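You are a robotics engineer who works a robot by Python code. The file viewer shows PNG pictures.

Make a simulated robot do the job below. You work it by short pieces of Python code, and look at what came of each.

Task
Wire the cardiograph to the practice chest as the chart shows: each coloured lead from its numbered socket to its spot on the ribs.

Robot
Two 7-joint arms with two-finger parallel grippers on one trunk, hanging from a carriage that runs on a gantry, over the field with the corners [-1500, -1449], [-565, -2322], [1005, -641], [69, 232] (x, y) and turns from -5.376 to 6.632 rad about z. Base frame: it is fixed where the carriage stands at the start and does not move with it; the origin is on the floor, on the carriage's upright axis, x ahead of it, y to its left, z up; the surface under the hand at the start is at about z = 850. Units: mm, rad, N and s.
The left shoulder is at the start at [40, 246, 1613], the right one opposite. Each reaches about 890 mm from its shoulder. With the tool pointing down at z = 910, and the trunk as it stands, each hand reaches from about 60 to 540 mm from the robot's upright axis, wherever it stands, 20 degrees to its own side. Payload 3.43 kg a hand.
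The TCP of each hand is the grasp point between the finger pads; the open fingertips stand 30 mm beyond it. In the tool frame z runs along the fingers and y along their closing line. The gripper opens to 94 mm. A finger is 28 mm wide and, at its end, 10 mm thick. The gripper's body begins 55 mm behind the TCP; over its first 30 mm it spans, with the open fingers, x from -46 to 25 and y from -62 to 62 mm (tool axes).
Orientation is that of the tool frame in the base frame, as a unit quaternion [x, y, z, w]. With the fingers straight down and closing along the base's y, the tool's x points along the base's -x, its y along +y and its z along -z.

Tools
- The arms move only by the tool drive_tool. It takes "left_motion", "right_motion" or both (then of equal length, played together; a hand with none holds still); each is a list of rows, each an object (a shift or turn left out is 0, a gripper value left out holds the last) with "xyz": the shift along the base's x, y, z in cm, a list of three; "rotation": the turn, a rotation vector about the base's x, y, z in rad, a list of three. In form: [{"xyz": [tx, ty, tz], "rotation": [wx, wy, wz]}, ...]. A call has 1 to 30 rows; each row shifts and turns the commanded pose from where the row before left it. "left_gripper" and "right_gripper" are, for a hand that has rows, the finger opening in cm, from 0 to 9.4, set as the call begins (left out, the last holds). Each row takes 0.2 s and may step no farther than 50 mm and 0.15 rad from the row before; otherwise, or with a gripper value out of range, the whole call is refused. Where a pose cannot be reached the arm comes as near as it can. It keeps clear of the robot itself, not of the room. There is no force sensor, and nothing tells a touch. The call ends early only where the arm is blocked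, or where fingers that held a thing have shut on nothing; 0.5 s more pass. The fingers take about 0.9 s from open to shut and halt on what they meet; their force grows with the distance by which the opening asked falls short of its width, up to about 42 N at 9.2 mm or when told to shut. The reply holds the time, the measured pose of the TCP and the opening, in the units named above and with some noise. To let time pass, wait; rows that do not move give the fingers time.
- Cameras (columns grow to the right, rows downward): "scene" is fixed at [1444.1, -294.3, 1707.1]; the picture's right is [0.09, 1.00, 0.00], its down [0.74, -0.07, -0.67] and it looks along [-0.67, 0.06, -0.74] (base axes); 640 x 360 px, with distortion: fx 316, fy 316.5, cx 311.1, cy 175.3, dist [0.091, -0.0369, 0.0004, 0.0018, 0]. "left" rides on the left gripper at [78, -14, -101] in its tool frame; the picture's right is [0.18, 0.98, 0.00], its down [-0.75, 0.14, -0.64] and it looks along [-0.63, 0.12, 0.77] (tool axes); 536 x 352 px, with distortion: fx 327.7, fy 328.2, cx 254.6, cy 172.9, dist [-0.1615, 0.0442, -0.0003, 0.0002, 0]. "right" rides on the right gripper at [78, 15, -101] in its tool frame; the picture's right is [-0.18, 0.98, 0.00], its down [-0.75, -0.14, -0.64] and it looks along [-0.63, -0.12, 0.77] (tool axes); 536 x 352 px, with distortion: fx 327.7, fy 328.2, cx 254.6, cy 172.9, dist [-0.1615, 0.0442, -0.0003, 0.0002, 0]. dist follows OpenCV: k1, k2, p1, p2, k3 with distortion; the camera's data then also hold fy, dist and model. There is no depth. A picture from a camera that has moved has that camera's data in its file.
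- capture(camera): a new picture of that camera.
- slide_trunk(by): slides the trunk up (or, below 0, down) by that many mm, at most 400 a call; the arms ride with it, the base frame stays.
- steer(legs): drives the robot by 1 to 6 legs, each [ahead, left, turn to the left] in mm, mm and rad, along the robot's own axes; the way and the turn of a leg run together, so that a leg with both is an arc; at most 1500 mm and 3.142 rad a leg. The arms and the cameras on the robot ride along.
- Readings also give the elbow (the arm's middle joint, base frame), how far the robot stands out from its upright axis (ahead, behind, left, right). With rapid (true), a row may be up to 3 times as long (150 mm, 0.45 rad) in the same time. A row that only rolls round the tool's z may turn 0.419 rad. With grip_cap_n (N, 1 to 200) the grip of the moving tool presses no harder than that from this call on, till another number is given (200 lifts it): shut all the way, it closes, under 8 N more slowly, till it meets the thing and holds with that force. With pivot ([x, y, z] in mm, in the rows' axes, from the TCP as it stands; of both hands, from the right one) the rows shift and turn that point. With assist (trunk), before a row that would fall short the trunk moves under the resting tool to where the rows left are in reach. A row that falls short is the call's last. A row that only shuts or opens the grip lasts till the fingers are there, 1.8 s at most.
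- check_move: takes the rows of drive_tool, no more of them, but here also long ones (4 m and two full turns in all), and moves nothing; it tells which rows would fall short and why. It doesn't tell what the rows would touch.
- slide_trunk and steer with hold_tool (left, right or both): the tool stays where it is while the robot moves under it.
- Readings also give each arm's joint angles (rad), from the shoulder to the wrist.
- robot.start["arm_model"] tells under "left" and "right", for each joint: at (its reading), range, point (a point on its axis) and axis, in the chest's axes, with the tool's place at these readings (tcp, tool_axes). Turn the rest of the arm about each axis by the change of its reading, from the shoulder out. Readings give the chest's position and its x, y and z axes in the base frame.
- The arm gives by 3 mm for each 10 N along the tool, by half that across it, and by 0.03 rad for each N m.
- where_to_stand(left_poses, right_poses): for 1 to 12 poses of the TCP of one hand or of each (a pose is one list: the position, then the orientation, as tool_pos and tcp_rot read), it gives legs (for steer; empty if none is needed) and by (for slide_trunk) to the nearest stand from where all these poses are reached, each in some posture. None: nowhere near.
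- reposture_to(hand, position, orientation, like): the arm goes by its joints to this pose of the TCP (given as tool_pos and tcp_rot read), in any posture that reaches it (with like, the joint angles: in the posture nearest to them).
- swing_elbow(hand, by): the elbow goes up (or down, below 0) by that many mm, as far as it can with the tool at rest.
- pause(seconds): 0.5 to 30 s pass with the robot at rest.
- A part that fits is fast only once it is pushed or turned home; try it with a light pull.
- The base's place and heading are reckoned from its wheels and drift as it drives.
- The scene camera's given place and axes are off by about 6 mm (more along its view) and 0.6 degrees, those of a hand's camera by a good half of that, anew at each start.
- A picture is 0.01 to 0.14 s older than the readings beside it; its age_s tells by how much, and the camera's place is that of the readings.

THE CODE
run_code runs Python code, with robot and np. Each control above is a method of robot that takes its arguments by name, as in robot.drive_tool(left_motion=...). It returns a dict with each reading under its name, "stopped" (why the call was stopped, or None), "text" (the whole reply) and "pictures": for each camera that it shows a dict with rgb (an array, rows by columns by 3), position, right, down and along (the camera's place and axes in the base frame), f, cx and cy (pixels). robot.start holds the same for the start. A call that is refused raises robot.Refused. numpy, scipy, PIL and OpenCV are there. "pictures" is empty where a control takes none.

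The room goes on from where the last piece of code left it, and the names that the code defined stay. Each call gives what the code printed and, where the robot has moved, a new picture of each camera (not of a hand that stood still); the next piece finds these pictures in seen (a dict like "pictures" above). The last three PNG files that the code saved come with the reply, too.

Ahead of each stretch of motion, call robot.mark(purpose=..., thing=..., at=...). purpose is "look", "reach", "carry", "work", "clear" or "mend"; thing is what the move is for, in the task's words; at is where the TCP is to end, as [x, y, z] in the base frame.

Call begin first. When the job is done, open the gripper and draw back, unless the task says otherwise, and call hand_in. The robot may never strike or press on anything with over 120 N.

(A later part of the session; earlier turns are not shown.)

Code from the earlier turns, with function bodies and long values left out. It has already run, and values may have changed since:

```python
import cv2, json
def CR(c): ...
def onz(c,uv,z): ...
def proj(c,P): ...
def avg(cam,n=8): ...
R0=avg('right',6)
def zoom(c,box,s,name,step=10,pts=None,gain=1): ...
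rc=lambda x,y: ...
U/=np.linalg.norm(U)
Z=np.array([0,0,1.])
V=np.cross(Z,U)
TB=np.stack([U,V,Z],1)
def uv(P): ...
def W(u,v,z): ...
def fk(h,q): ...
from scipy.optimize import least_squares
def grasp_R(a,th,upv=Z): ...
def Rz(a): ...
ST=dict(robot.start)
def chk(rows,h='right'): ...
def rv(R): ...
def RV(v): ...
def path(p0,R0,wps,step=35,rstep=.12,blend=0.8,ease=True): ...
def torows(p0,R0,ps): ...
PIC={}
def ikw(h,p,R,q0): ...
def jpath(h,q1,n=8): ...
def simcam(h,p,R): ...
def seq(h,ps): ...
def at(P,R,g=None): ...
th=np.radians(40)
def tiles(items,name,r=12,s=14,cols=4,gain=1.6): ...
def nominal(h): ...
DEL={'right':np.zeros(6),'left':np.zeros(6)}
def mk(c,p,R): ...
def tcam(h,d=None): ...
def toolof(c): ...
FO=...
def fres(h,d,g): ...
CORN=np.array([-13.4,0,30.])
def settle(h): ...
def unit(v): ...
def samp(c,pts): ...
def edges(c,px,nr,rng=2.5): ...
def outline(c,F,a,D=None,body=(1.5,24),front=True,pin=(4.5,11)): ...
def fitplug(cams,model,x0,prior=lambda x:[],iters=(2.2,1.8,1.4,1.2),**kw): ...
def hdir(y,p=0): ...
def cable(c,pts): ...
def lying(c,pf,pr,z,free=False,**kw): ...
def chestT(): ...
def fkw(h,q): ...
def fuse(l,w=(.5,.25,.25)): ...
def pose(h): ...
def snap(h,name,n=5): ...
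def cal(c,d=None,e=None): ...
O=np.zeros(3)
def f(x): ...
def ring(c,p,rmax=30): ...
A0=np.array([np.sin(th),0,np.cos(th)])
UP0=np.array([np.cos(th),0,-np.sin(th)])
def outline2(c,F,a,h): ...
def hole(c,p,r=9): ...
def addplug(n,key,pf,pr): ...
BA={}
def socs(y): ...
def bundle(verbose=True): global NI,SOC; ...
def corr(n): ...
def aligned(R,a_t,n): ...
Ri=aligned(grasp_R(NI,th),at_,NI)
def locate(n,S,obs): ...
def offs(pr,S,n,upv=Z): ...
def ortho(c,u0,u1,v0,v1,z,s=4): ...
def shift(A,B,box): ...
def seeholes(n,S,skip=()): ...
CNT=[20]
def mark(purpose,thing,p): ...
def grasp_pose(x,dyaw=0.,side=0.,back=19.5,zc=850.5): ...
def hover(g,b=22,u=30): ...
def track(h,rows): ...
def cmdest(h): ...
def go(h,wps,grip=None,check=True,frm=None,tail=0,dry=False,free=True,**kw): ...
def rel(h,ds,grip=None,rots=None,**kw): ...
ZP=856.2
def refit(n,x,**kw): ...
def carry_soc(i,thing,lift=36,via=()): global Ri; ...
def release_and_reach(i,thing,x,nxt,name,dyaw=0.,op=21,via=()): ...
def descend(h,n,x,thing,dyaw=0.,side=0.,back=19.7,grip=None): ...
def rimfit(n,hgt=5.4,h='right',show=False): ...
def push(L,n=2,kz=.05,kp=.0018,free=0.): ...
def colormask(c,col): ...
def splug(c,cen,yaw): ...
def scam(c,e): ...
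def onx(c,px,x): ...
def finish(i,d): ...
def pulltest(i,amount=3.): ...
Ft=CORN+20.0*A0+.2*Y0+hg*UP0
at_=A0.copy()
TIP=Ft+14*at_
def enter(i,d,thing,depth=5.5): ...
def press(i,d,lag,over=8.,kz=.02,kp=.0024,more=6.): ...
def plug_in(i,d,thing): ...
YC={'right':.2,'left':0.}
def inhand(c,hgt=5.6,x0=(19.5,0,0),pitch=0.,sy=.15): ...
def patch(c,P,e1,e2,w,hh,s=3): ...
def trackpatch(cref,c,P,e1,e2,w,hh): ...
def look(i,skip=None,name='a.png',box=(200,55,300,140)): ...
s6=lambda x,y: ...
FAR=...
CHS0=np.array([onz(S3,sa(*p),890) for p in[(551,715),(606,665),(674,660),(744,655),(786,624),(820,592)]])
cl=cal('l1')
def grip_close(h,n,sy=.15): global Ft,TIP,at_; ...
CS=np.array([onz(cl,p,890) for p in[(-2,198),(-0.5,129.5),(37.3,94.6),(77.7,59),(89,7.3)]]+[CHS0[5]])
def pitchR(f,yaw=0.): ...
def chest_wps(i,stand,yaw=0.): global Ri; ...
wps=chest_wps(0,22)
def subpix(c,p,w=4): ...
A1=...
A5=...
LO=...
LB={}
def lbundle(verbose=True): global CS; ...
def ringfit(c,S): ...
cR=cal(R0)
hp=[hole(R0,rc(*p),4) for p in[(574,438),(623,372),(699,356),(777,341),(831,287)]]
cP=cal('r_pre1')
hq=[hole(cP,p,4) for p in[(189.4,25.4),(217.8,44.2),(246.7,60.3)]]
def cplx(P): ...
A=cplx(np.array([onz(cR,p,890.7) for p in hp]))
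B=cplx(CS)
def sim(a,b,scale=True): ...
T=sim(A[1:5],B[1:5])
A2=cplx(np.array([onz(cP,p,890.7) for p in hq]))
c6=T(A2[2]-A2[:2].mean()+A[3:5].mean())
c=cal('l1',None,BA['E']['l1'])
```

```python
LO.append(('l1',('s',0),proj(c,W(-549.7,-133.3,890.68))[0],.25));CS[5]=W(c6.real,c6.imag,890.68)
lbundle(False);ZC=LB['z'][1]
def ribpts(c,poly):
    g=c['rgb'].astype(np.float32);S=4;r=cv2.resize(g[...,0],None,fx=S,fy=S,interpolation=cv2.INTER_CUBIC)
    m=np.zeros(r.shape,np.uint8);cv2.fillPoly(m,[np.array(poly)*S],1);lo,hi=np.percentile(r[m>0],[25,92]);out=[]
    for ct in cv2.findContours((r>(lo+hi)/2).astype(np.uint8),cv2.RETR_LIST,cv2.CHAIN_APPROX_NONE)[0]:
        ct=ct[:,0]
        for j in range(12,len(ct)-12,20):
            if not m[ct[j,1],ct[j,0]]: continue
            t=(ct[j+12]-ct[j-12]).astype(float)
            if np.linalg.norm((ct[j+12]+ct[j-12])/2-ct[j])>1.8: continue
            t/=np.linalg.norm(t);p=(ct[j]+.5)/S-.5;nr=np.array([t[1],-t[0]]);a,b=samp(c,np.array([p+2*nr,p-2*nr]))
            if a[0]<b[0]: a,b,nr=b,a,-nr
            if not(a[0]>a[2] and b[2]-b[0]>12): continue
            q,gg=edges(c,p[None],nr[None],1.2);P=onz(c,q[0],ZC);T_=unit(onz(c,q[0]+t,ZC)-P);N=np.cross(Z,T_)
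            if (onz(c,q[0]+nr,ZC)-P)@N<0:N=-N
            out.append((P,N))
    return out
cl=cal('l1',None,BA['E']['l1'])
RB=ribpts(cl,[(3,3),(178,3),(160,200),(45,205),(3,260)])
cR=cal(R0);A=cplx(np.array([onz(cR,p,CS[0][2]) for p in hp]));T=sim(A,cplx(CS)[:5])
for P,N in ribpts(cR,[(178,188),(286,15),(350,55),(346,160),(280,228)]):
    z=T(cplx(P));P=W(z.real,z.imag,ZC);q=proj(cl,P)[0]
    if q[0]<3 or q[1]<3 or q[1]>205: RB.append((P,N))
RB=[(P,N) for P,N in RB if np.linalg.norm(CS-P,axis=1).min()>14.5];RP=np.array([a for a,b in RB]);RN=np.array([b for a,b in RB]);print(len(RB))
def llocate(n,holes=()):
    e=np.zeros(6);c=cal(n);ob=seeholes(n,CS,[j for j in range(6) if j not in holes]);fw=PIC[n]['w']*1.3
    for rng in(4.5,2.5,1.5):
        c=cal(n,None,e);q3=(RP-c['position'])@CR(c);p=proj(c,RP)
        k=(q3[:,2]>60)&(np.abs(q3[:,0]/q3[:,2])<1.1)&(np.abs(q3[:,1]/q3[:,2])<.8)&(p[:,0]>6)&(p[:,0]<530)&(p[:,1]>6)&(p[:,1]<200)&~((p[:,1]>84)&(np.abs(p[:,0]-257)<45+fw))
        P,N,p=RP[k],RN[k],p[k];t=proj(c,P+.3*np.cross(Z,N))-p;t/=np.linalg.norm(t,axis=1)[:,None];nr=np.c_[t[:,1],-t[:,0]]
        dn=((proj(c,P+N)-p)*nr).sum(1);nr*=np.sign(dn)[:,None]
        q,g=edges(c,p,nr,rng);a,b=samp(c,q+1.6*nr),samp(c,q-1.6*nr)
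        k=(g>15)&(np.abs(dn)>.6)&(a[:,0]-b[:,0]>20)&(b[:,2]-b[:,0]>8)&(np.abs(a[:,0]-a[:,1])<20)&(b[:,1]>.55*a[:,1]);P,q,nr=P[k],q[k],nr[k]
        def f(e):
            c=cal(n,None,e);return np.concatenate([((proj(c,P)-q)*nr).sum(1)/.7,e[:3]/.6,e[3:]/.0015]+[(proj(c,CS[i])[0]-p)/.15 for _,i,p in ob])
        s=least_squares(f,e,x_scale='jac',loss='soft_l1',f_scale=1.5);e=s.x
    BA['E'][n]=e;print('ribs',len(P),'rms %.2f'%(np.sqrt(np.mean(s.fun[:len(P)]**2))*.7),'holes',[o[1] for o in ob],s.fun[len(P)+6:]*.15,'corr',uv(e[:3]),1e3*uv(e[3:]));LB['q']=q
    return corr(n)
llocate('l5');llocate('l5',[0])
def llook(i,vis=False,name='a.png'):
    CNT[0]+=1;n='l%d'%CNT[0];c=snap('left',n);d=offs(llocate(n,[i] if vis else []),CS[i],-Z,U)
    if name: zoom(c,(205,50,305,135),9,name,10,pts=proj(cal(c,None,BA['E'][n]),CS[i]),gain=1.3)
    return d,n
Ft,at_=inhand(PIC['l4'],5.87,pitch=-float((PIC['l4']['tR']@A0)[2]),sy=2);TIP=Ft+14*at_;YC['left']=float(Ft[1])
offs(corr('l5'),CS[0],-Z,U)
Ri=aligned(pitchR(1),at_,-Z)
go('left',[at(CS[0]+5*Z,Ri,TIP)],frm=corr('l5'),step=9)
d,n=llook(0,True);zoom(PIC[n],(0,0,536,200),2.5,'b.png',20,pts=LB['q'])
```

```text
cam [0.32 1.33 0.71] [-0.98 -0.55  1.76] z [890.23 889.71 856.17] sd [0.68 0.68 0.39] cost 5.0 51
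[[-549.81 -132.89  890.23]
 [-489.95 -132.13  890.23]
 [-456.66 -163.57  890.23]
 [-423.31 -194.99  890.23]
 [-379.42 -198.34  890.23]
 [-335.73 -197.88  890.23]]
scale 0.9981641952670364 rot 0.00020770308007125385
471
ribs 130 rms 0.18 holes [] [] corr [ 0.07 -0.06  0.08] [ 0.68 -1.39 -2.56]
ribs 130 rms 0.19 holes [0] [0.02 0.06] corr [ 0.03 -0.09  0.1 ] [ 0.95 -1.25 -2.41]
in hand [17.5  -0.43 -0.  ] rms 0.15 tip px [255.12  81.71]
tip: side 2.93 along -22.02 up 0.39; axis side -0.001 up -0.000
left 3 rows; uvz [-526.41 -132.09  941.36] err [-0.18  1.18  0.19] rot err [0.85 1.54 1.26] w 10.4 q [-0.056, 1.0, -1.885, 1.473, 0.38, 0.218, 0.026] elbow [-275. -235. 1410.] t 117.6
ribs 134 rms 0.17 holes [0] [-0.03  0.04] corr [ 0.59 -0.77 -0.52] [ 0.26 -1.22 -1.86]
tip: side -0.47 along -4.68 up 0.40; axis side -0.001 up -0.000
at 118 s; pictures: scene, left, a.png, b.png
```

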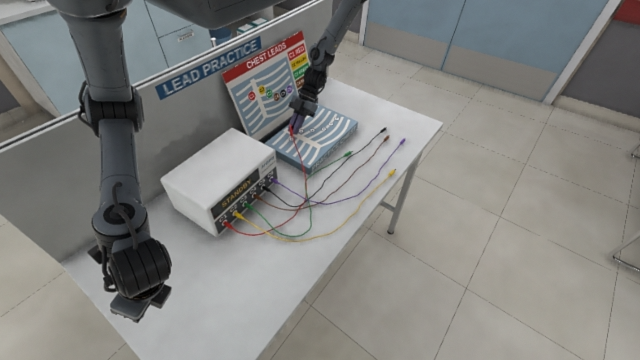

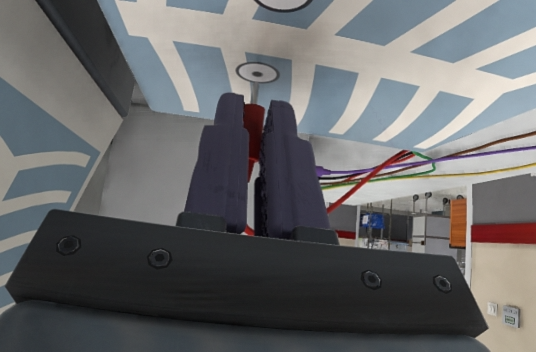

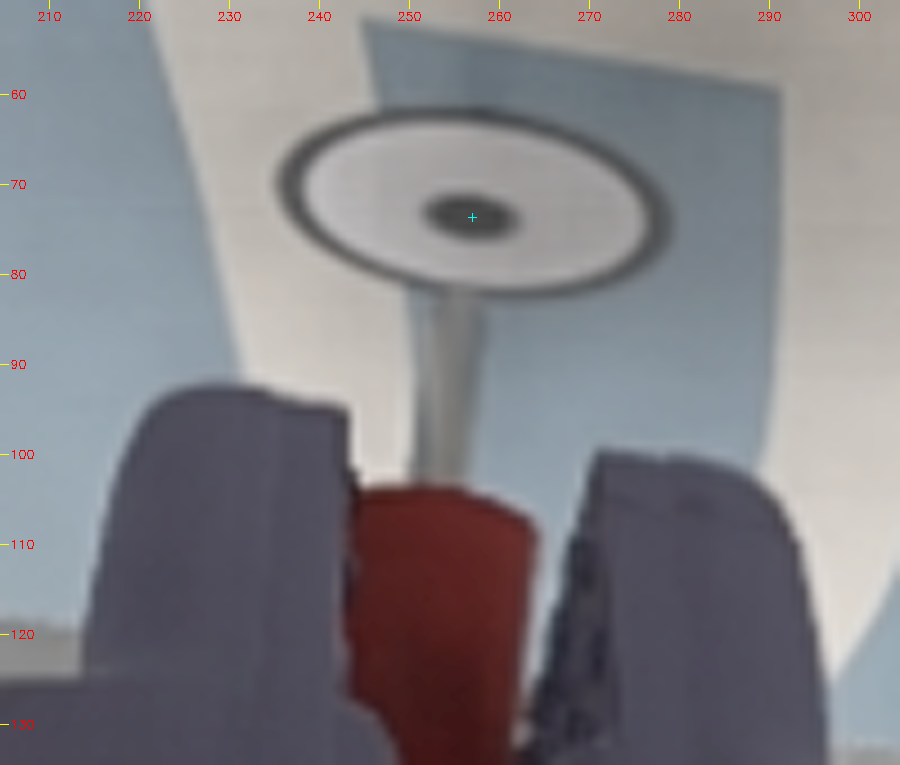

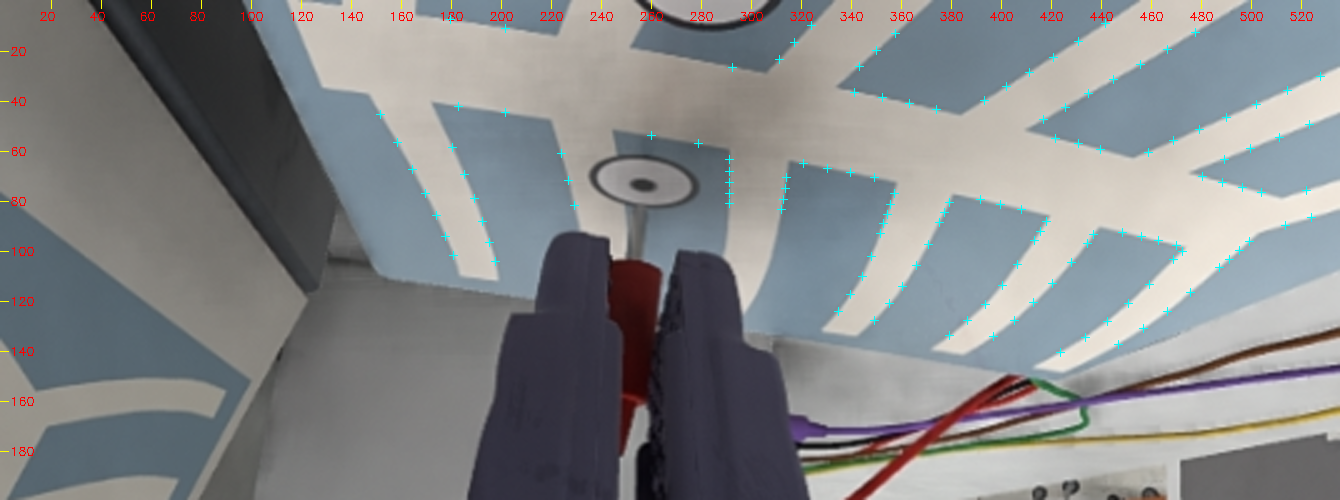

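```python
KJ=np.array([1,1,.6,.6,.2,.2,.1])
def twist(h,nd,f=8.9e-6):
    "commanded offset (shift of the TCP, turn) that presses along nd at the pin with the socket's sliding force"
    cp,C=chestT();p,R,pts,ax=fk(h,ST[h+'_joint angles']);p=C@p+cp;R=C@R;pts=pts@C.T+cp;ax=ax@C.T;tip=p+R@TIP
    dq=np.array([np.cross(a,tip-o)@nd for a,o in zip(ax,pts)])*f/KJ
    return sum(np.cross(a,p-o)*k for a,o,k in zip(ax,pts,dq)),ax.T@dq
dp,w=twist('left',-Z);print(uv(dp),1e3*uv(w))
LUP=0.
def lenter(i,d,thing,depth=5.):
    mark('work',thing,at(CS[i],Ri,Ft)[0])
    lat=d*[1,1,0]-LUP*U
    rel('left',[-lat-(d[2]-3)*Z,-2*Z,-3*Z,-(depth-2)*Z])
    return llook(i,name='b.png')
d,n=lenter(0,d,'red lead into spot C1',depth=4.)
```

```text
[ 2.76 -1.53 -2.07] [ -2.99 -10.3   -0.49]
left asked [-0.4  -0.47 -8.68] moved [ 0.5   0.15 -9.19] turn [-2.23  0.97  2.43] lag [ 0.84  0.47 -0.27] w 10.4
ribs 137 rms 0.15 holes [] [] corr [ 0.22 -0.84  0.14] [ 0.41 -1.5  -3.18]
tip: side -0.42 along 3.83 up 0.49; axis side 0.001 up -0.001
at 119 s; pictures: scene, left, b.png
```

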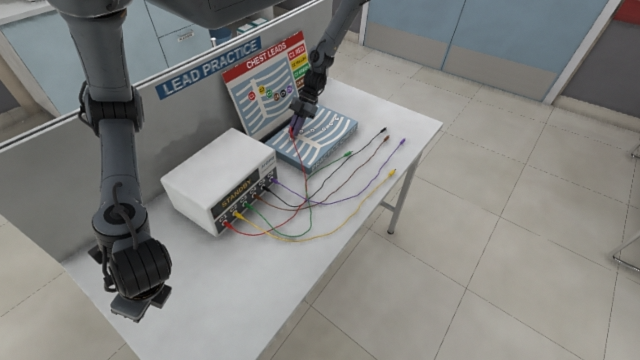

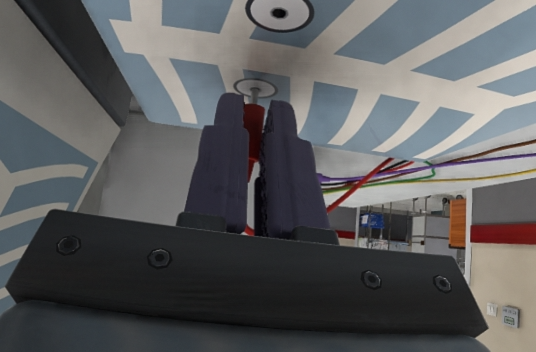

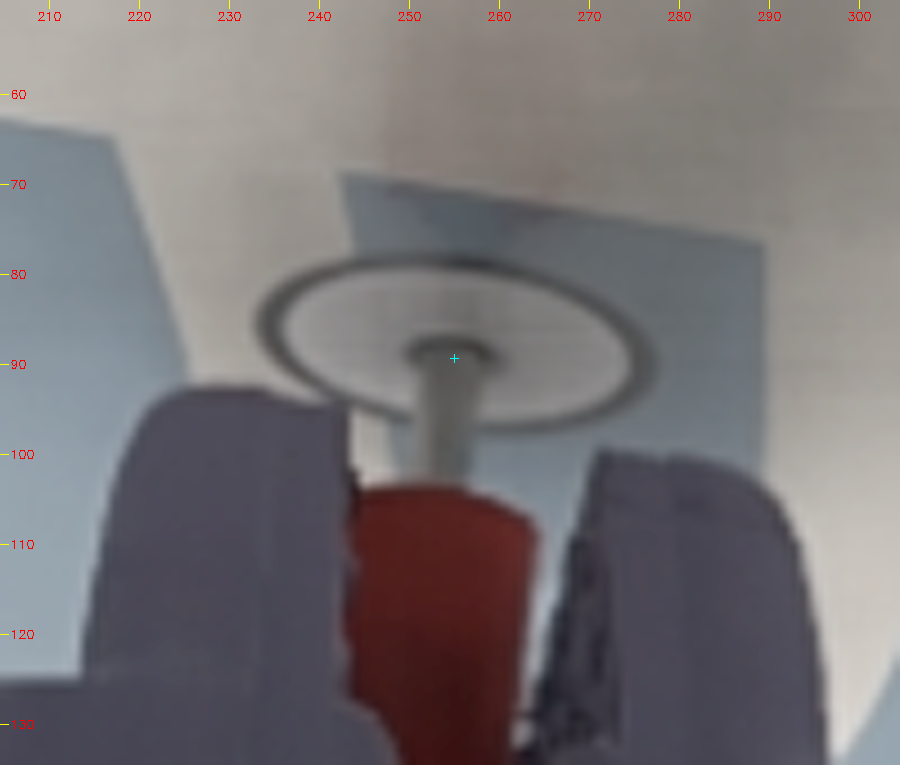

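```python
def lpress(i,d,k=1.1,extra=0.):
    dp,w=twist('left',-Z);al=-d[2]
    rel('left',[-(10-al)*Z,dp*k,-2*Z,-(2+extra)*Z],rots=[O,w*k,O,O])
    d,n=llook(i,name='b.png');rimfit(n,(Ft-CORN)@UP0,'left');return d,n
d,n=lpress(0,d)
```

```text
left asked [  3.01  -1.66 -12.4 ] moved [ 0.61 -0.7  -9.66] turn [-2.06  1.66  1.88] lag [-1.57  1.44  2.47] w 10.4
ribs 143 rms 0.16 holes [] [] corr [-0.28 -0.11 -0.45] [ 0.85 -1.07 -3.66]
tip: side -0.36 along 14.03 up 0.50; axis side 0.003 up -0.003
l63 fwd 17.51 y -0.29 pitch 0.057 rms 0.13
at 120 s; pictures: scene, left, b.png
```

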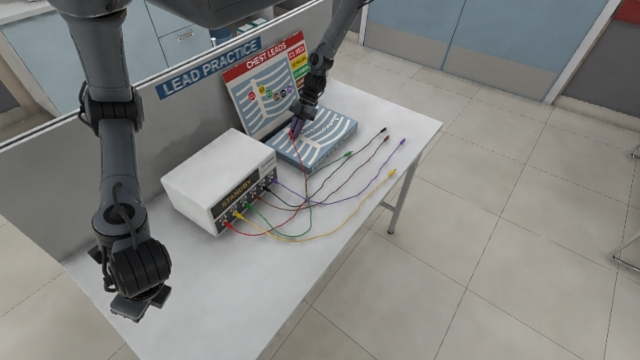

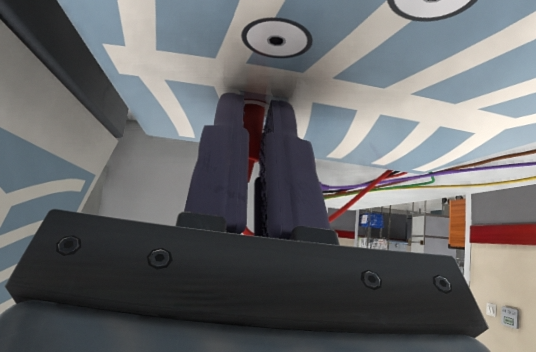

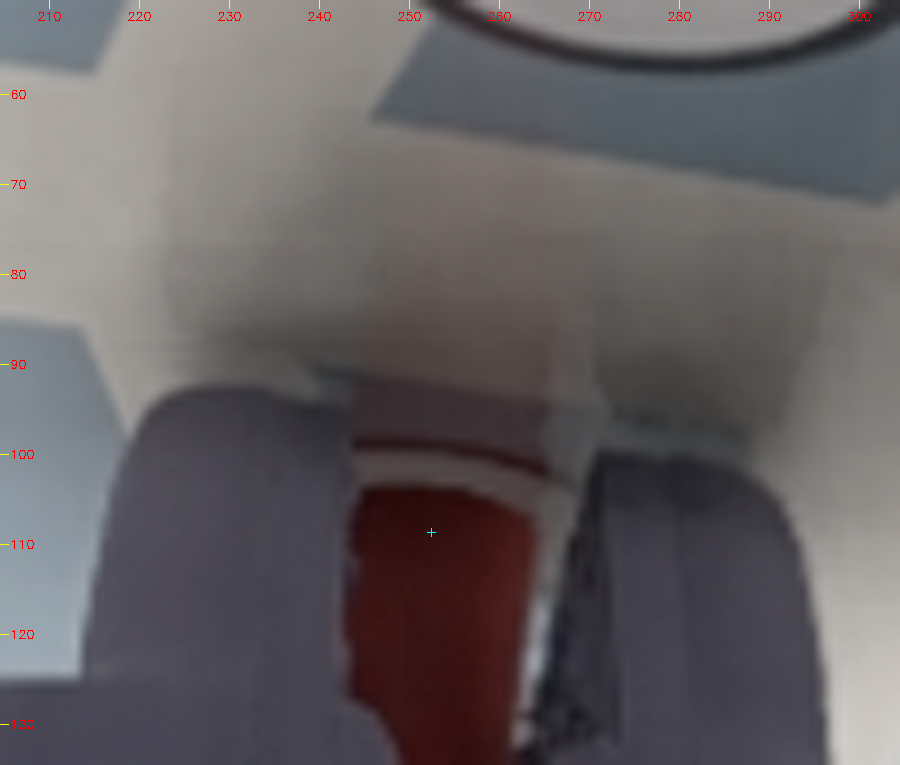

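```python
dp,w=twist('left',-Z)
rel('left',[.6*dp],rots=[.6*w]);d,n=llook(0,name='b.png')
rel('left',[-1.2*dp,-.95*dp],rots=[-1.2*w,-.95*w]);d,n=llook(0)
```

```text
left asked [ 1.62 -0.89 -1.19] moved [-0.37  0.43 -0.36] turn [ 0.72 -2.47 -1.37] lag [-3.56  2.76  3.29] w 10.4
ribs 143 rms 0.16 holes [] [] corr [ 0.08 -0.55 -0.16] [ 0.54 -1.54 -2.27]
tip: side -0.36 along 14.17 up 0.63; axis side 0.002 up -0.000
left asked [-5.82  3.2   4.25] moved [-0.43  0.24  0.41] turn [-3.86 -4.99  2.47] lag [ 1.84 -0.2  -0.55] w 10.4
ribs 143 rms 0.17 holes [] [] corr [ 0.34 -0.59 -0.52] [ 1.07  0.05 -2.11]
tip: side -0.35 along 14.20 up 0.62; axis side 0.006 up 0.003
at 121 s; pictures: scene, b.png, a.png
```

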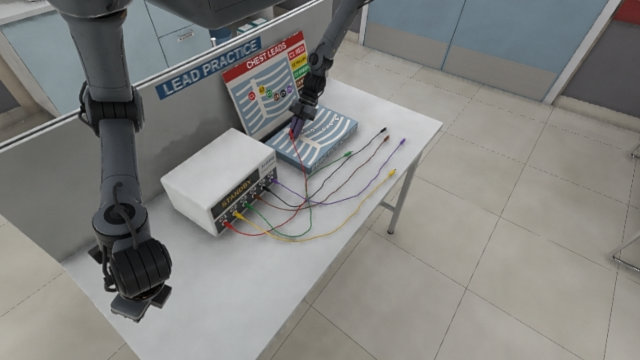

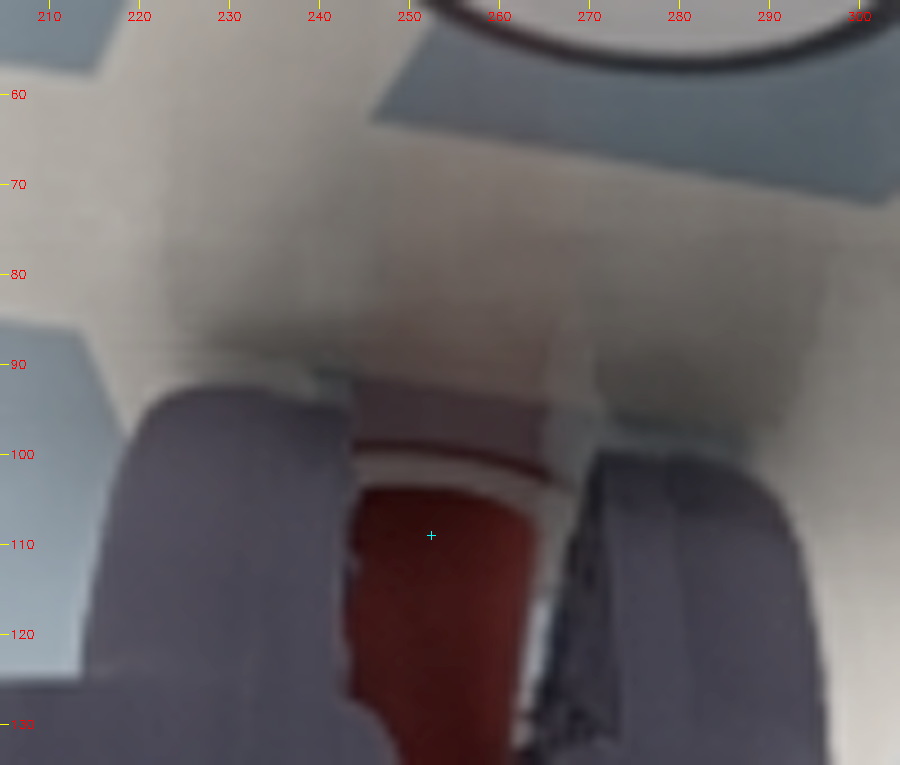

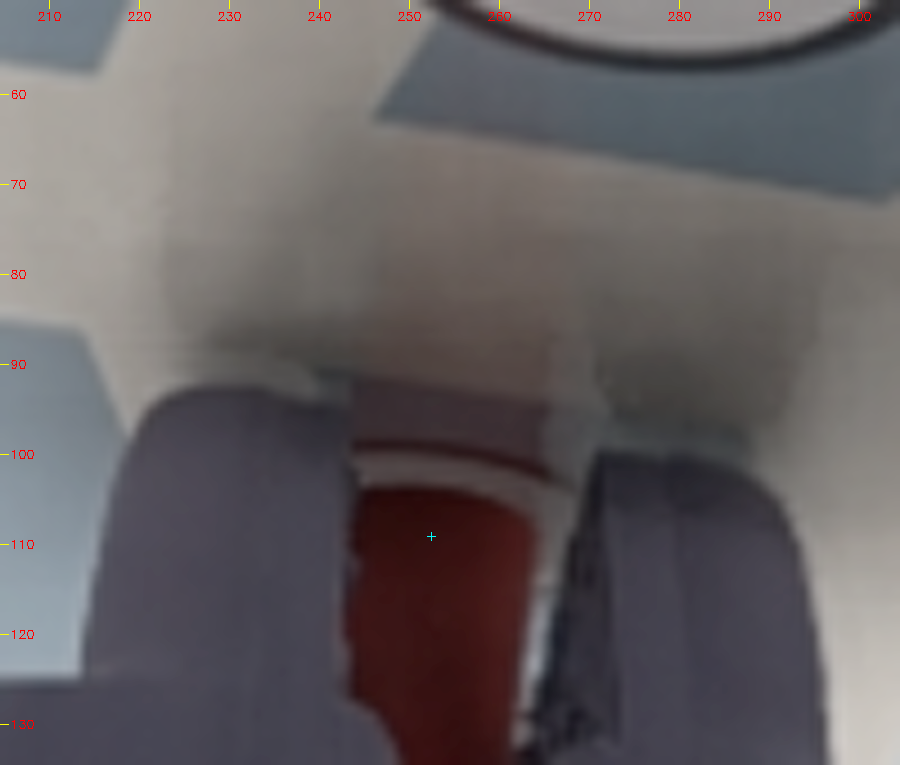

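```python
LUP=.45;LSD=.35
def lrelease_reach(i,thing,x,nxt,name,op=21,dyaw=0.):
    g=grasp_pose(x,dyaw,zc=850.9);hv=hover(g);p,R=pose('left')
    w1=(p+22*U+16*Z,R,16);m=w1[0]*.6+hv[0]*.4;m=W(max(m@U,p@U+70),m@V,975)
    wps=[w1,(m,pitchR(.62)),hv]
    assert go('left',wps,dry=True,rstep=.135)
    mark('clear',thing,w1[0]);rel('left',[O],grip=op);llook(i,name='b.png')
    mark('reach',nxt,g[0]);go('left',wps,rstep=.135)
    c=snap('left',name);zoom(c,(0,0,536,352),2,'a.png',20,pts=outline(cal(c),W(x[0],x[1],ZP),hdir(x[2]))[0])
    zoom(avg('scene',4),(190,80,420,270),5,'c.png',20)
lrelease_reach(0,'red lead in spot C1',FAR['y'],'yellow lead, chest end','ly1')
```

```text
15 every row is in reach
left asked [0. 0. 0.] moved [-2.07  1.37  0.08] turn [ 5.71  7.34 -7.28] lag [-0.23  1.18 -0.47] w 20.5
ribs 131 rms 0.16 holes [] [] corr [-0.34 -0.25 -0.13] [ 0.57 -0.66 -2.52]
tip: side -2.48 along 13.58 up -2.43; axis side 0.000 up -0.003
left 15 rows; uvz [-479.3  -512.18  910.85] err [0.77 0.56 0.4 ] rot err [-2.03  3.4   4.95] w 20.5 q [0.447, 0.312, -1.401, 0.843, -0.97, -1.386, 0.445] elbow [-474. -400. 1314.] t 125.5
at 126 s; pictures: scene, left, b.png, a.png, c.png
```

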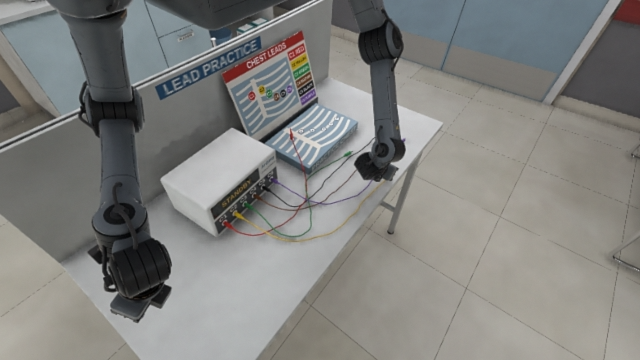

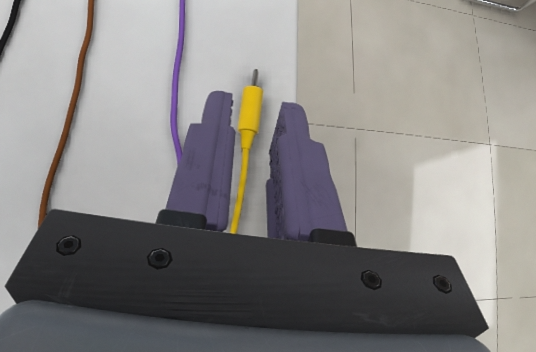

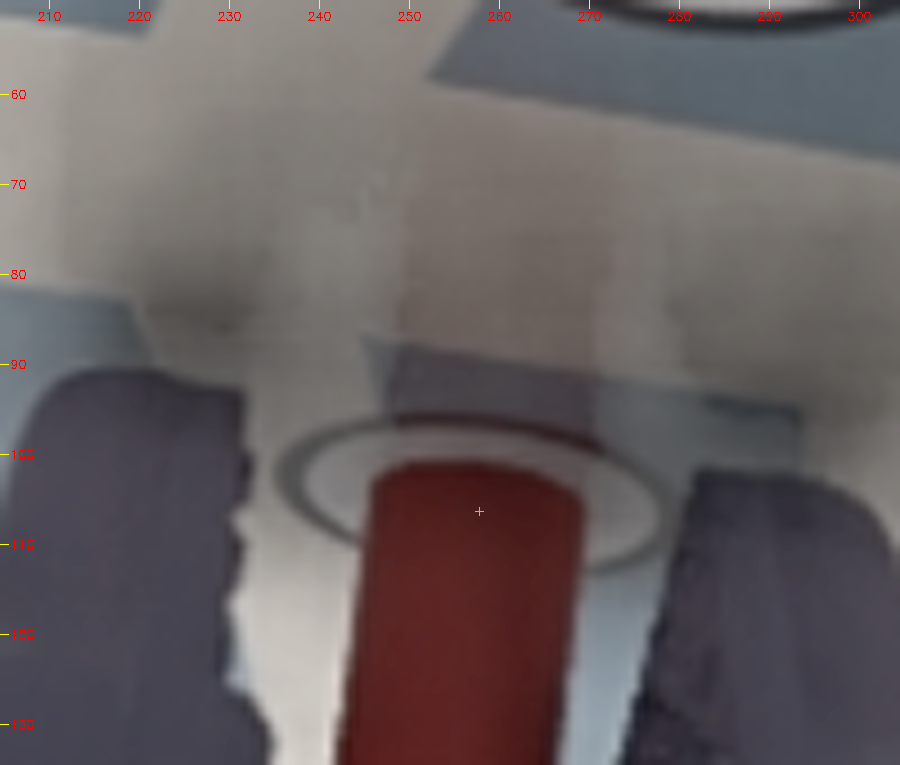

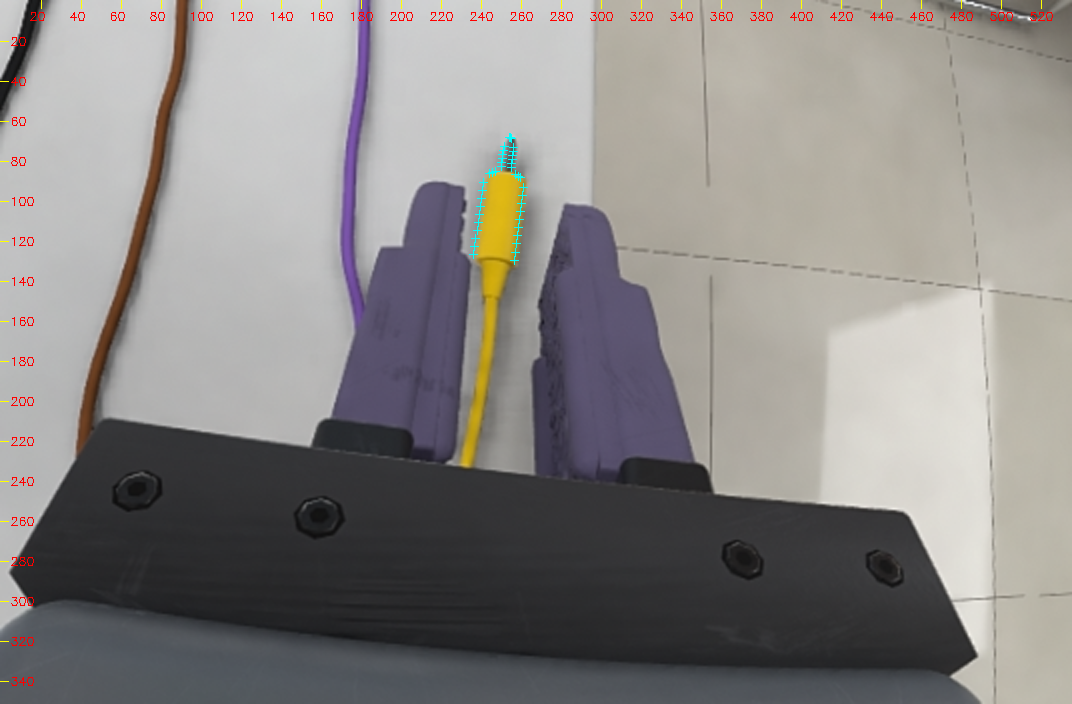

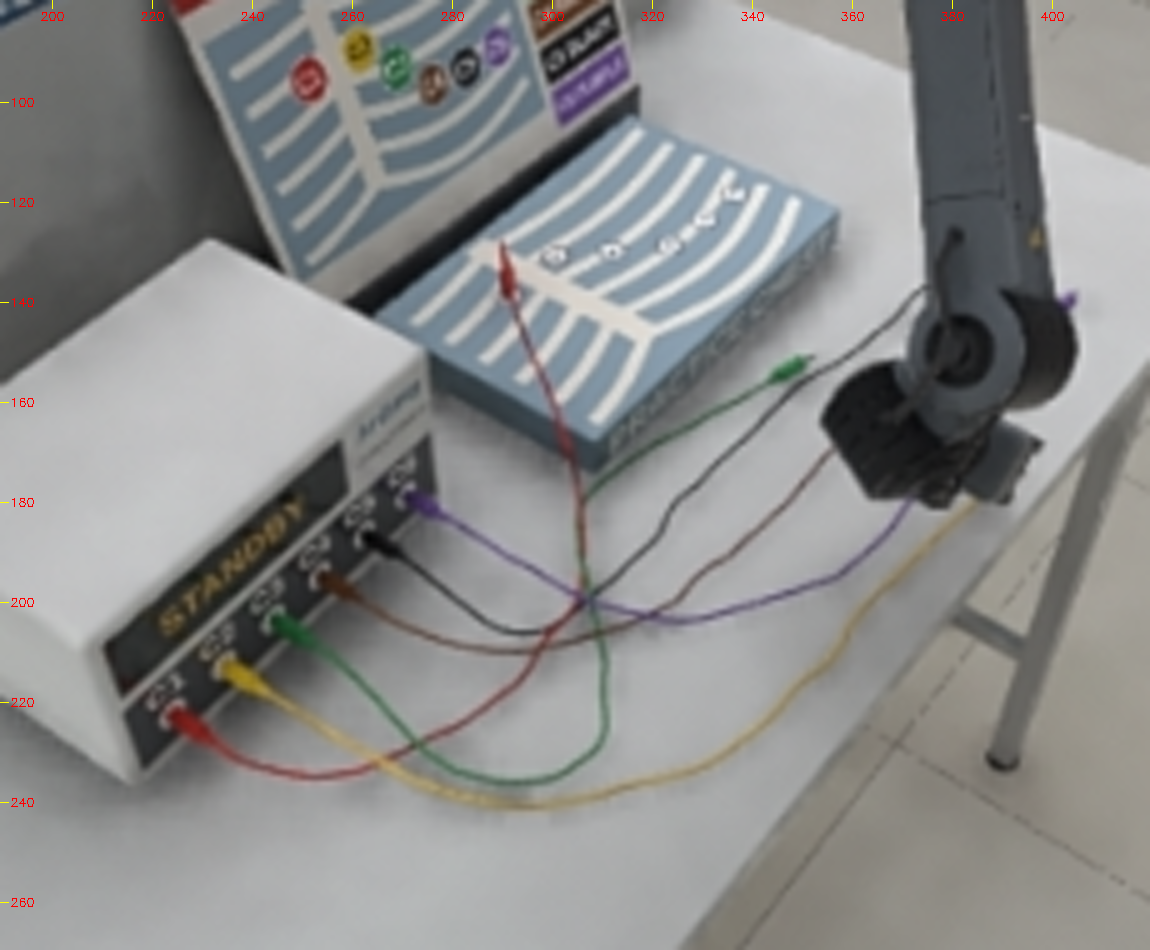

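```python
def lcarry(i,thing):
    wps=chest_wps(i,5);off=LUP*U+LSD*V
    wps=[(w[0]+off,*w[1:]) for w in wps]
    mark('carry',thing,at(CS[i],Ri,Ft)[0]);go('left',wps,rstep=.135)
    d,n=llook(i,True);rimfit(n,(Ft-CORN)@UP0,'left');zoom(avg('scene',4),(190,80,420,270),5,'c.png',20);return d,n
C=descend('left','ly1',FAR['y'],'yellow lead, chest end',back=19.4)
assert C[2]<851.8
grip_close('left','ly2')
d,n=lcarry(1,'yellow lead to spot C2 on the chest')
```

```text
plug [-424.38 -517.55   -0.08] rms 0.2
left 5 rows; uvz [-458.19 -513.44  880.02] err [-0.14  1.54 -0.33] rot err [ 2.48 -5.23 -2.3 ] w 20.5 q [0.468, 0.251, -1.539, 0.653, -0.778, -1.232, 0.319] elbow [-495. -403. 1310.] t 126.9
corner [-443.71 -514.5   850.54]
left asked [0. 0. 0.] moved [ 0.15 -0.04  0.43] turn [-3.54  1.32  0.74] lag [0.32 1.72 0.26] w 9.5
corner z 850.96
in hand [19.73  0.09  0.  ] rms 0.26 tip px [256.56  78.37]
left 17 rows; uvz [-464.6  -130.33  943.36] err [ 0.73  1.38 -0.06] rot err [ 0.7  -6.12  0.17] w 9.8 q [-0.099, 1.07, -1.833, 1.398, 0.372, 0.351, 0.037] elbow [-264. -230. 1427.] t 131.5
ribs 205 rms 0.16 holes [1] [0.01 0.1 ] corr [-1.06 -0.63 -0.62] [ 0.8   0.02 -1.38]
tip: side -1.20 along -4.17 up 0.42; axis side -0.001 up 0.006
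l67 fwd 19.76 y -0.14 pitch 0.042 rms 0.10
at 132 s; pictures: scene, left, b.png, a.png, c.png
```

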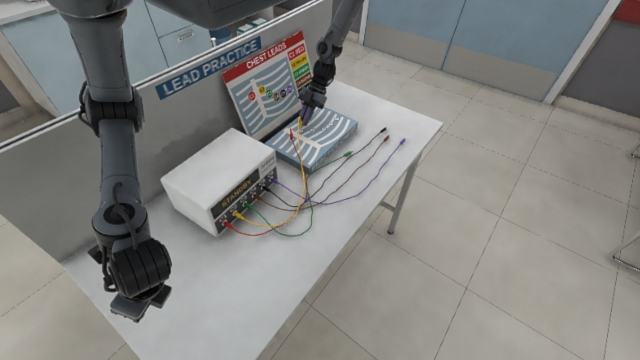

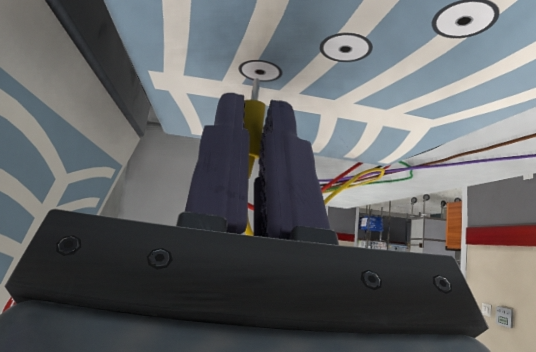

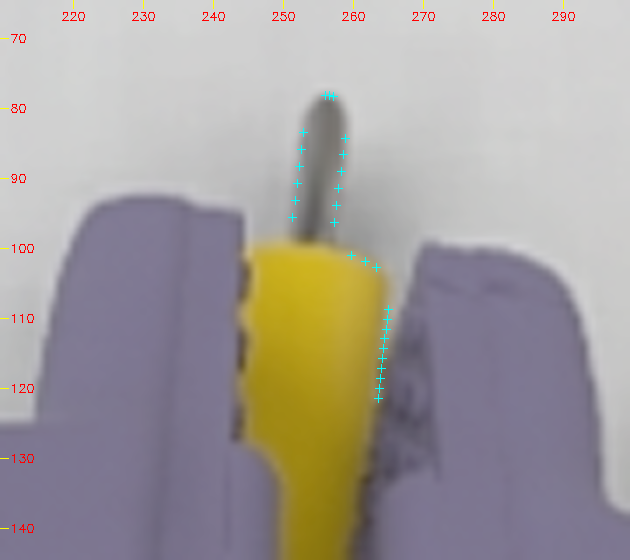

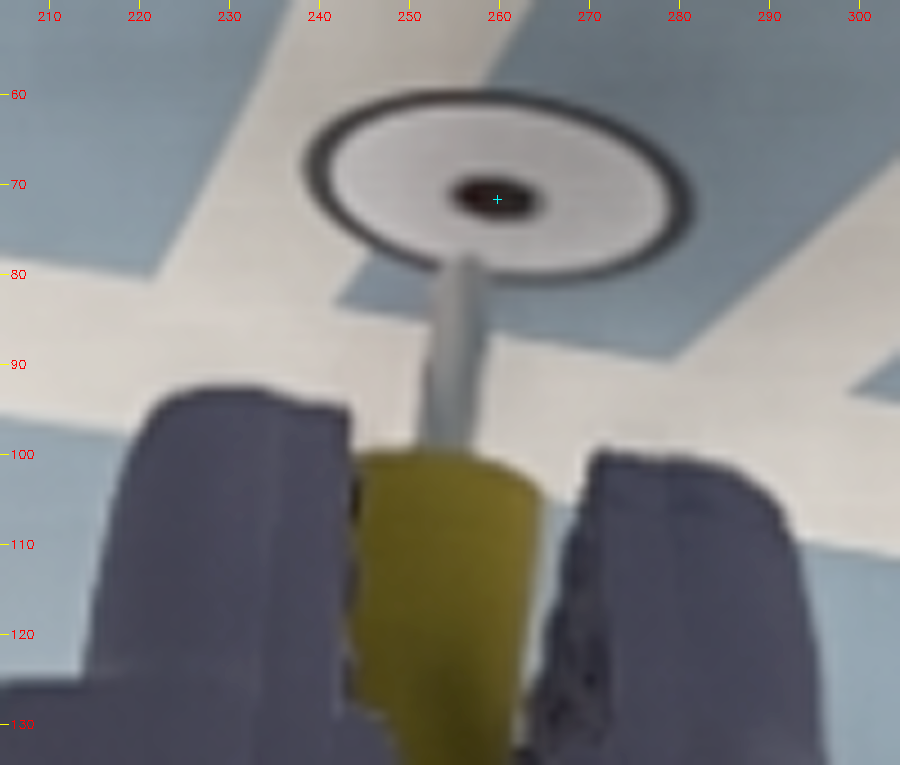

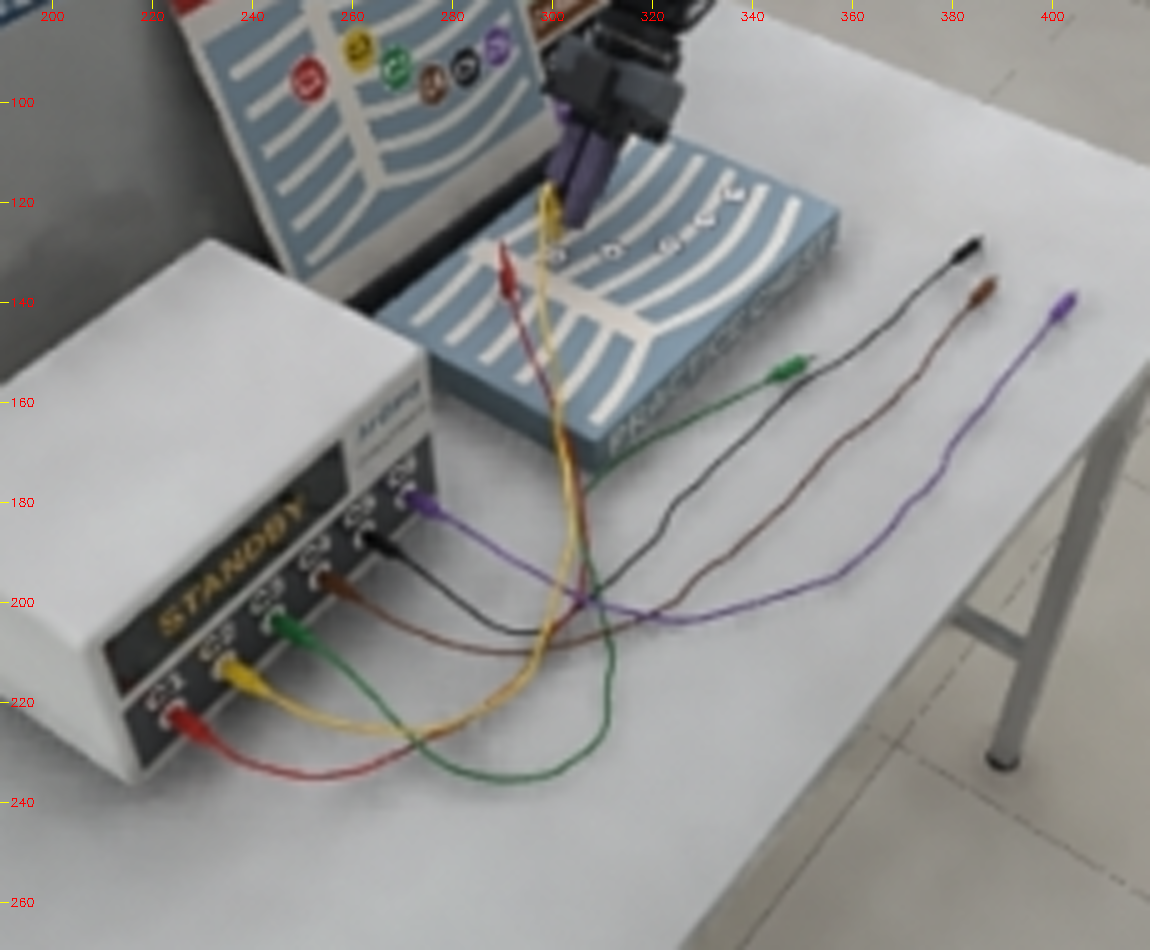

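```python
def lpress(i,d):
    dp,w=twist('left',-Z);al=-d[2]
    rel('left',[-(10-al)*Z,dp*1.1,-2*Z,-2*Z,.6*dp],rots=[O,w*1.1,O,O,.6*w])
    d,n=llook(i,name='b.png');rimfit(n,(Ft-CORN)@UP0,'left');return d,n
def lpull(i):
    dp,w=twist('left',-Z)
    rel('left',[-1.2*dp,-.95*dp],rots=[-1.2*w,-.95*w]);return llook(i)
def lplug(i,d,thing):
    d,n=lenter(i,d,thing,4.)
    if -d[2]<2.9: return d,n
    d,n=lpress(i,d)
    if -d[2]>13.8: d,n=lpull(i)
    return d,n
d,n=lplug(1,d,'yellow lead into spot C2')
```

```text
left asked [ 0.03 -1.2  -8.17] moved [-1.2  -1.43 -7.83] turn [-0.07  5.49  0.61] lag [-0.62  0.92  0.29] w 9.8
ribs 205 rms 0.17 holes [] [] corr [-0.6  -0.56 -0.6 ] [ 0.17 -0.93 -2.87]
tip: side 0.17 along 3.53 up -0.55; axis side -0.001 up 0.002
left asked [  3.64  -2.56 -13.46] moved [  1.44  -0.12 -10.35] turn [-1.96 -1.31 -1.02] lag [-2.82  3.36  3.4 ] w 9.8
ribs 195 rms 0.19 holes [] [] corr [-0.71 -0.43 -1.19] [ 0.81  0.04 -3.12]
tip: side 0.19 along 14.48 up 0.81; axis side 0.001 up 0.002
l69 fwd 19.65 y -0.18 pitch 0.003 rms 0.17
left asked [-4.45  3.19  3.64] moved [-1.04  0.04  0.05] turn [-3.17  0.03  0.84] lag [ 0.6   0.22 -0.2 ] w 9.8
ribs 195 rms 0.18 holes [] [] corr [ 0.1  -0.38 -1.23] [ 1.75 -0.78 -4.15]
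tip: side 0.20 along 14.49 up 0.62; axis side 0.003 up 0.003
at 134 s; pictures: scene, left, b.png, a.png
```

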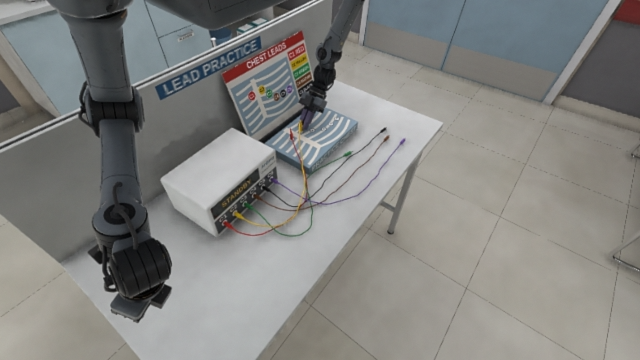

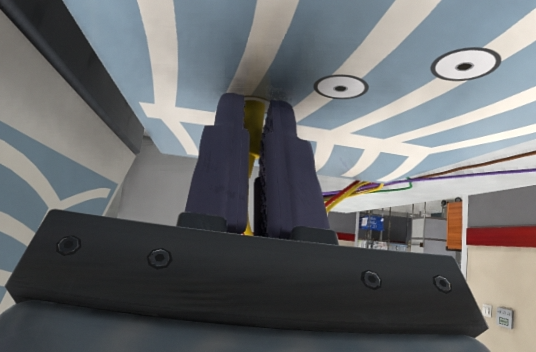

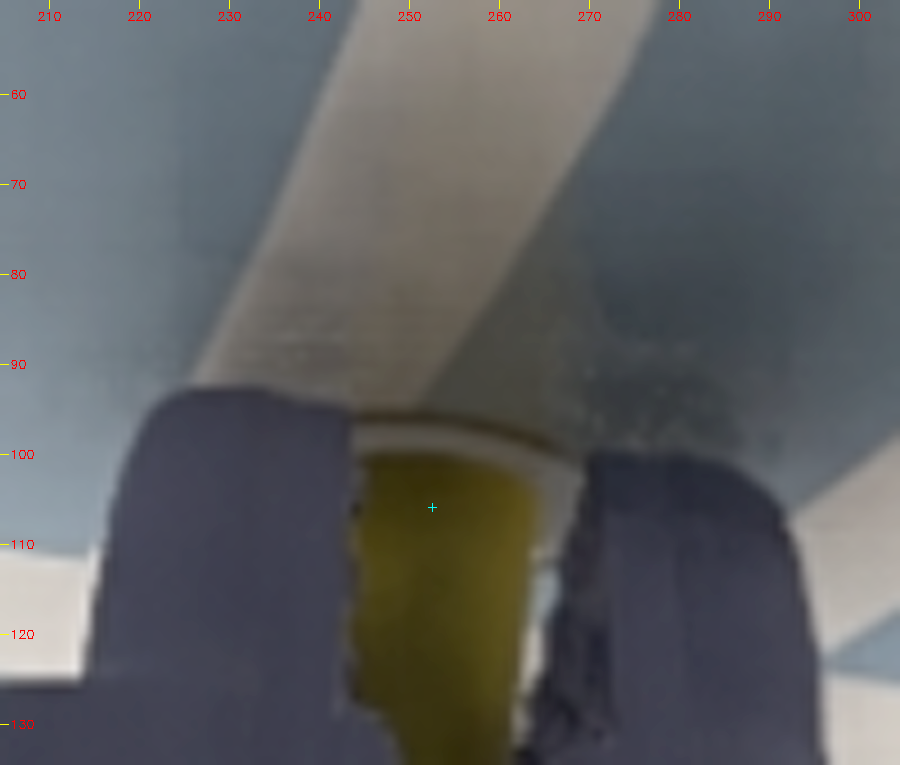

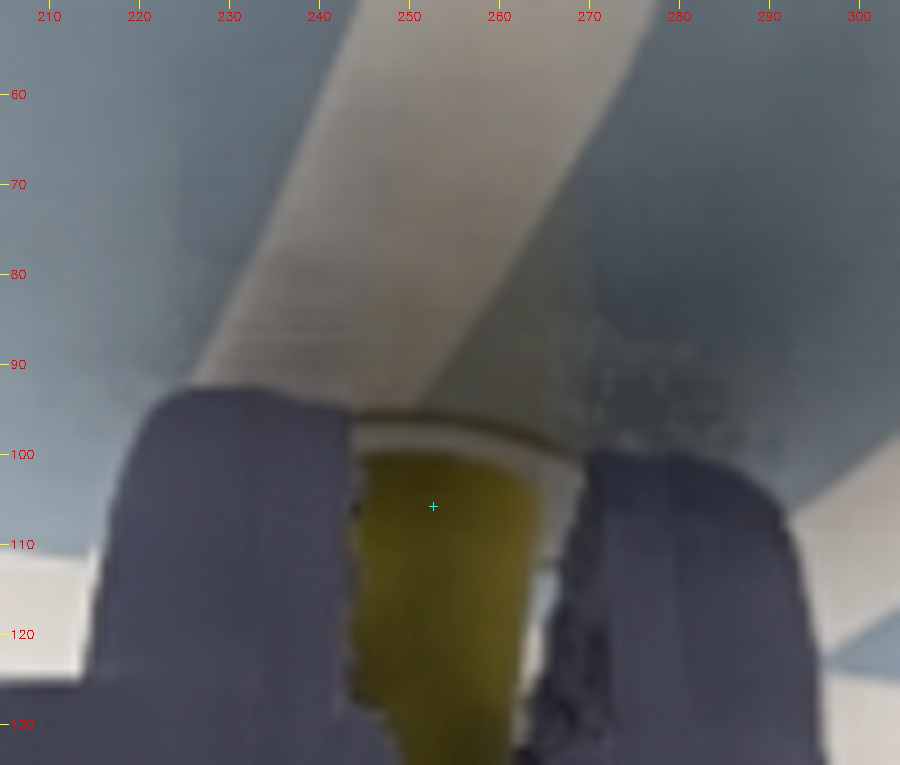

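```python
def Ctip(h,q,tip_t):
    cp,C=chestT();p,R,pts,ax=fk(h,q);p=C@p+cp;R=C@R;pts=pts@C.T+cp;ax=ax@C.T;tip=p+R@tip_t
    J=np.array([np.r_[np.cross(a,tip-o),a] for a,o in zip(ax,pts)]).T;return J@np.diag(8.9e-6/KJ)@J.T
ks=[k for k in PIC if k[0]=='l' and k[1:].isdigit() and int(k[1:])>50];print(ks)
a,b=corr('l65'),corr('l66');tt=CORN+31.5*A0+5.9*UP0
dx=np.r_[(b[0]+b[1]@tt)-(a[0]+a[1]@tt),rv(b[1]@a[1].T)];Cm=Ctip('left',PIC['l65']['q'],tt)
print(uv(dx[:3]),1e3*uv(dx[3:]),'force',uv(np.linalg.solve(Cm[:3,:3],dx[:3])),uv(np.linalg.solve(Cm,dx)[:3]))
print(TB.T@Cm[:3,:3]@TB)
for k in ks: print(k,uv(corr(k)[0]),uv(PIC[k]['tp']))
```

```text
['l61', 'l62', 'l63', 'l64', 'l65', 'l66', 'l67', 'l68', 'l69', 'l70']
[-3.05  2.14  0.62] [ 5.22  6.61 -7.68] force [-0.46  0.22 -0.54] [-0.37 -0.72 -0.12]
[[10.46  0.33 -3.18]
 [ 0.33 14.58  1.59]
 [-3.18  1.59  2.21]]
l61 [-525.82 -132.86  940.84] [-526.41 -132.09  941.36]
l62 [-525.69 -132.78  932.31] [-525.91 -131.94  932.17]
l63 [-525.59 -132.75  922.06] [-525.31 -132.64  922.51]
l64 [-525.59 -132.76  921.99] [-525.67 -132.21  922.15]
l65 [-525.76 -132.56  922.05] [-526.1  -131.97  922.56]
l66 [-528.51 -130.84  922.51] [-528.16 -130.59  922.64]
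l67 [-465.66 -130.97  942.74] [-464.6  -130.33  943.36]
l68 [-466.4  -132.33  934.93] [-465.8  -131.76  935.53]
l69 [-465.06 -132.31  923.99] [-464.35 -131.88  925.18]
l70 [-465.29 -132.22  924.  ] [-465.39 -131.84  925.23]
at 134 s; pictures: none, as the robot has not moved
```

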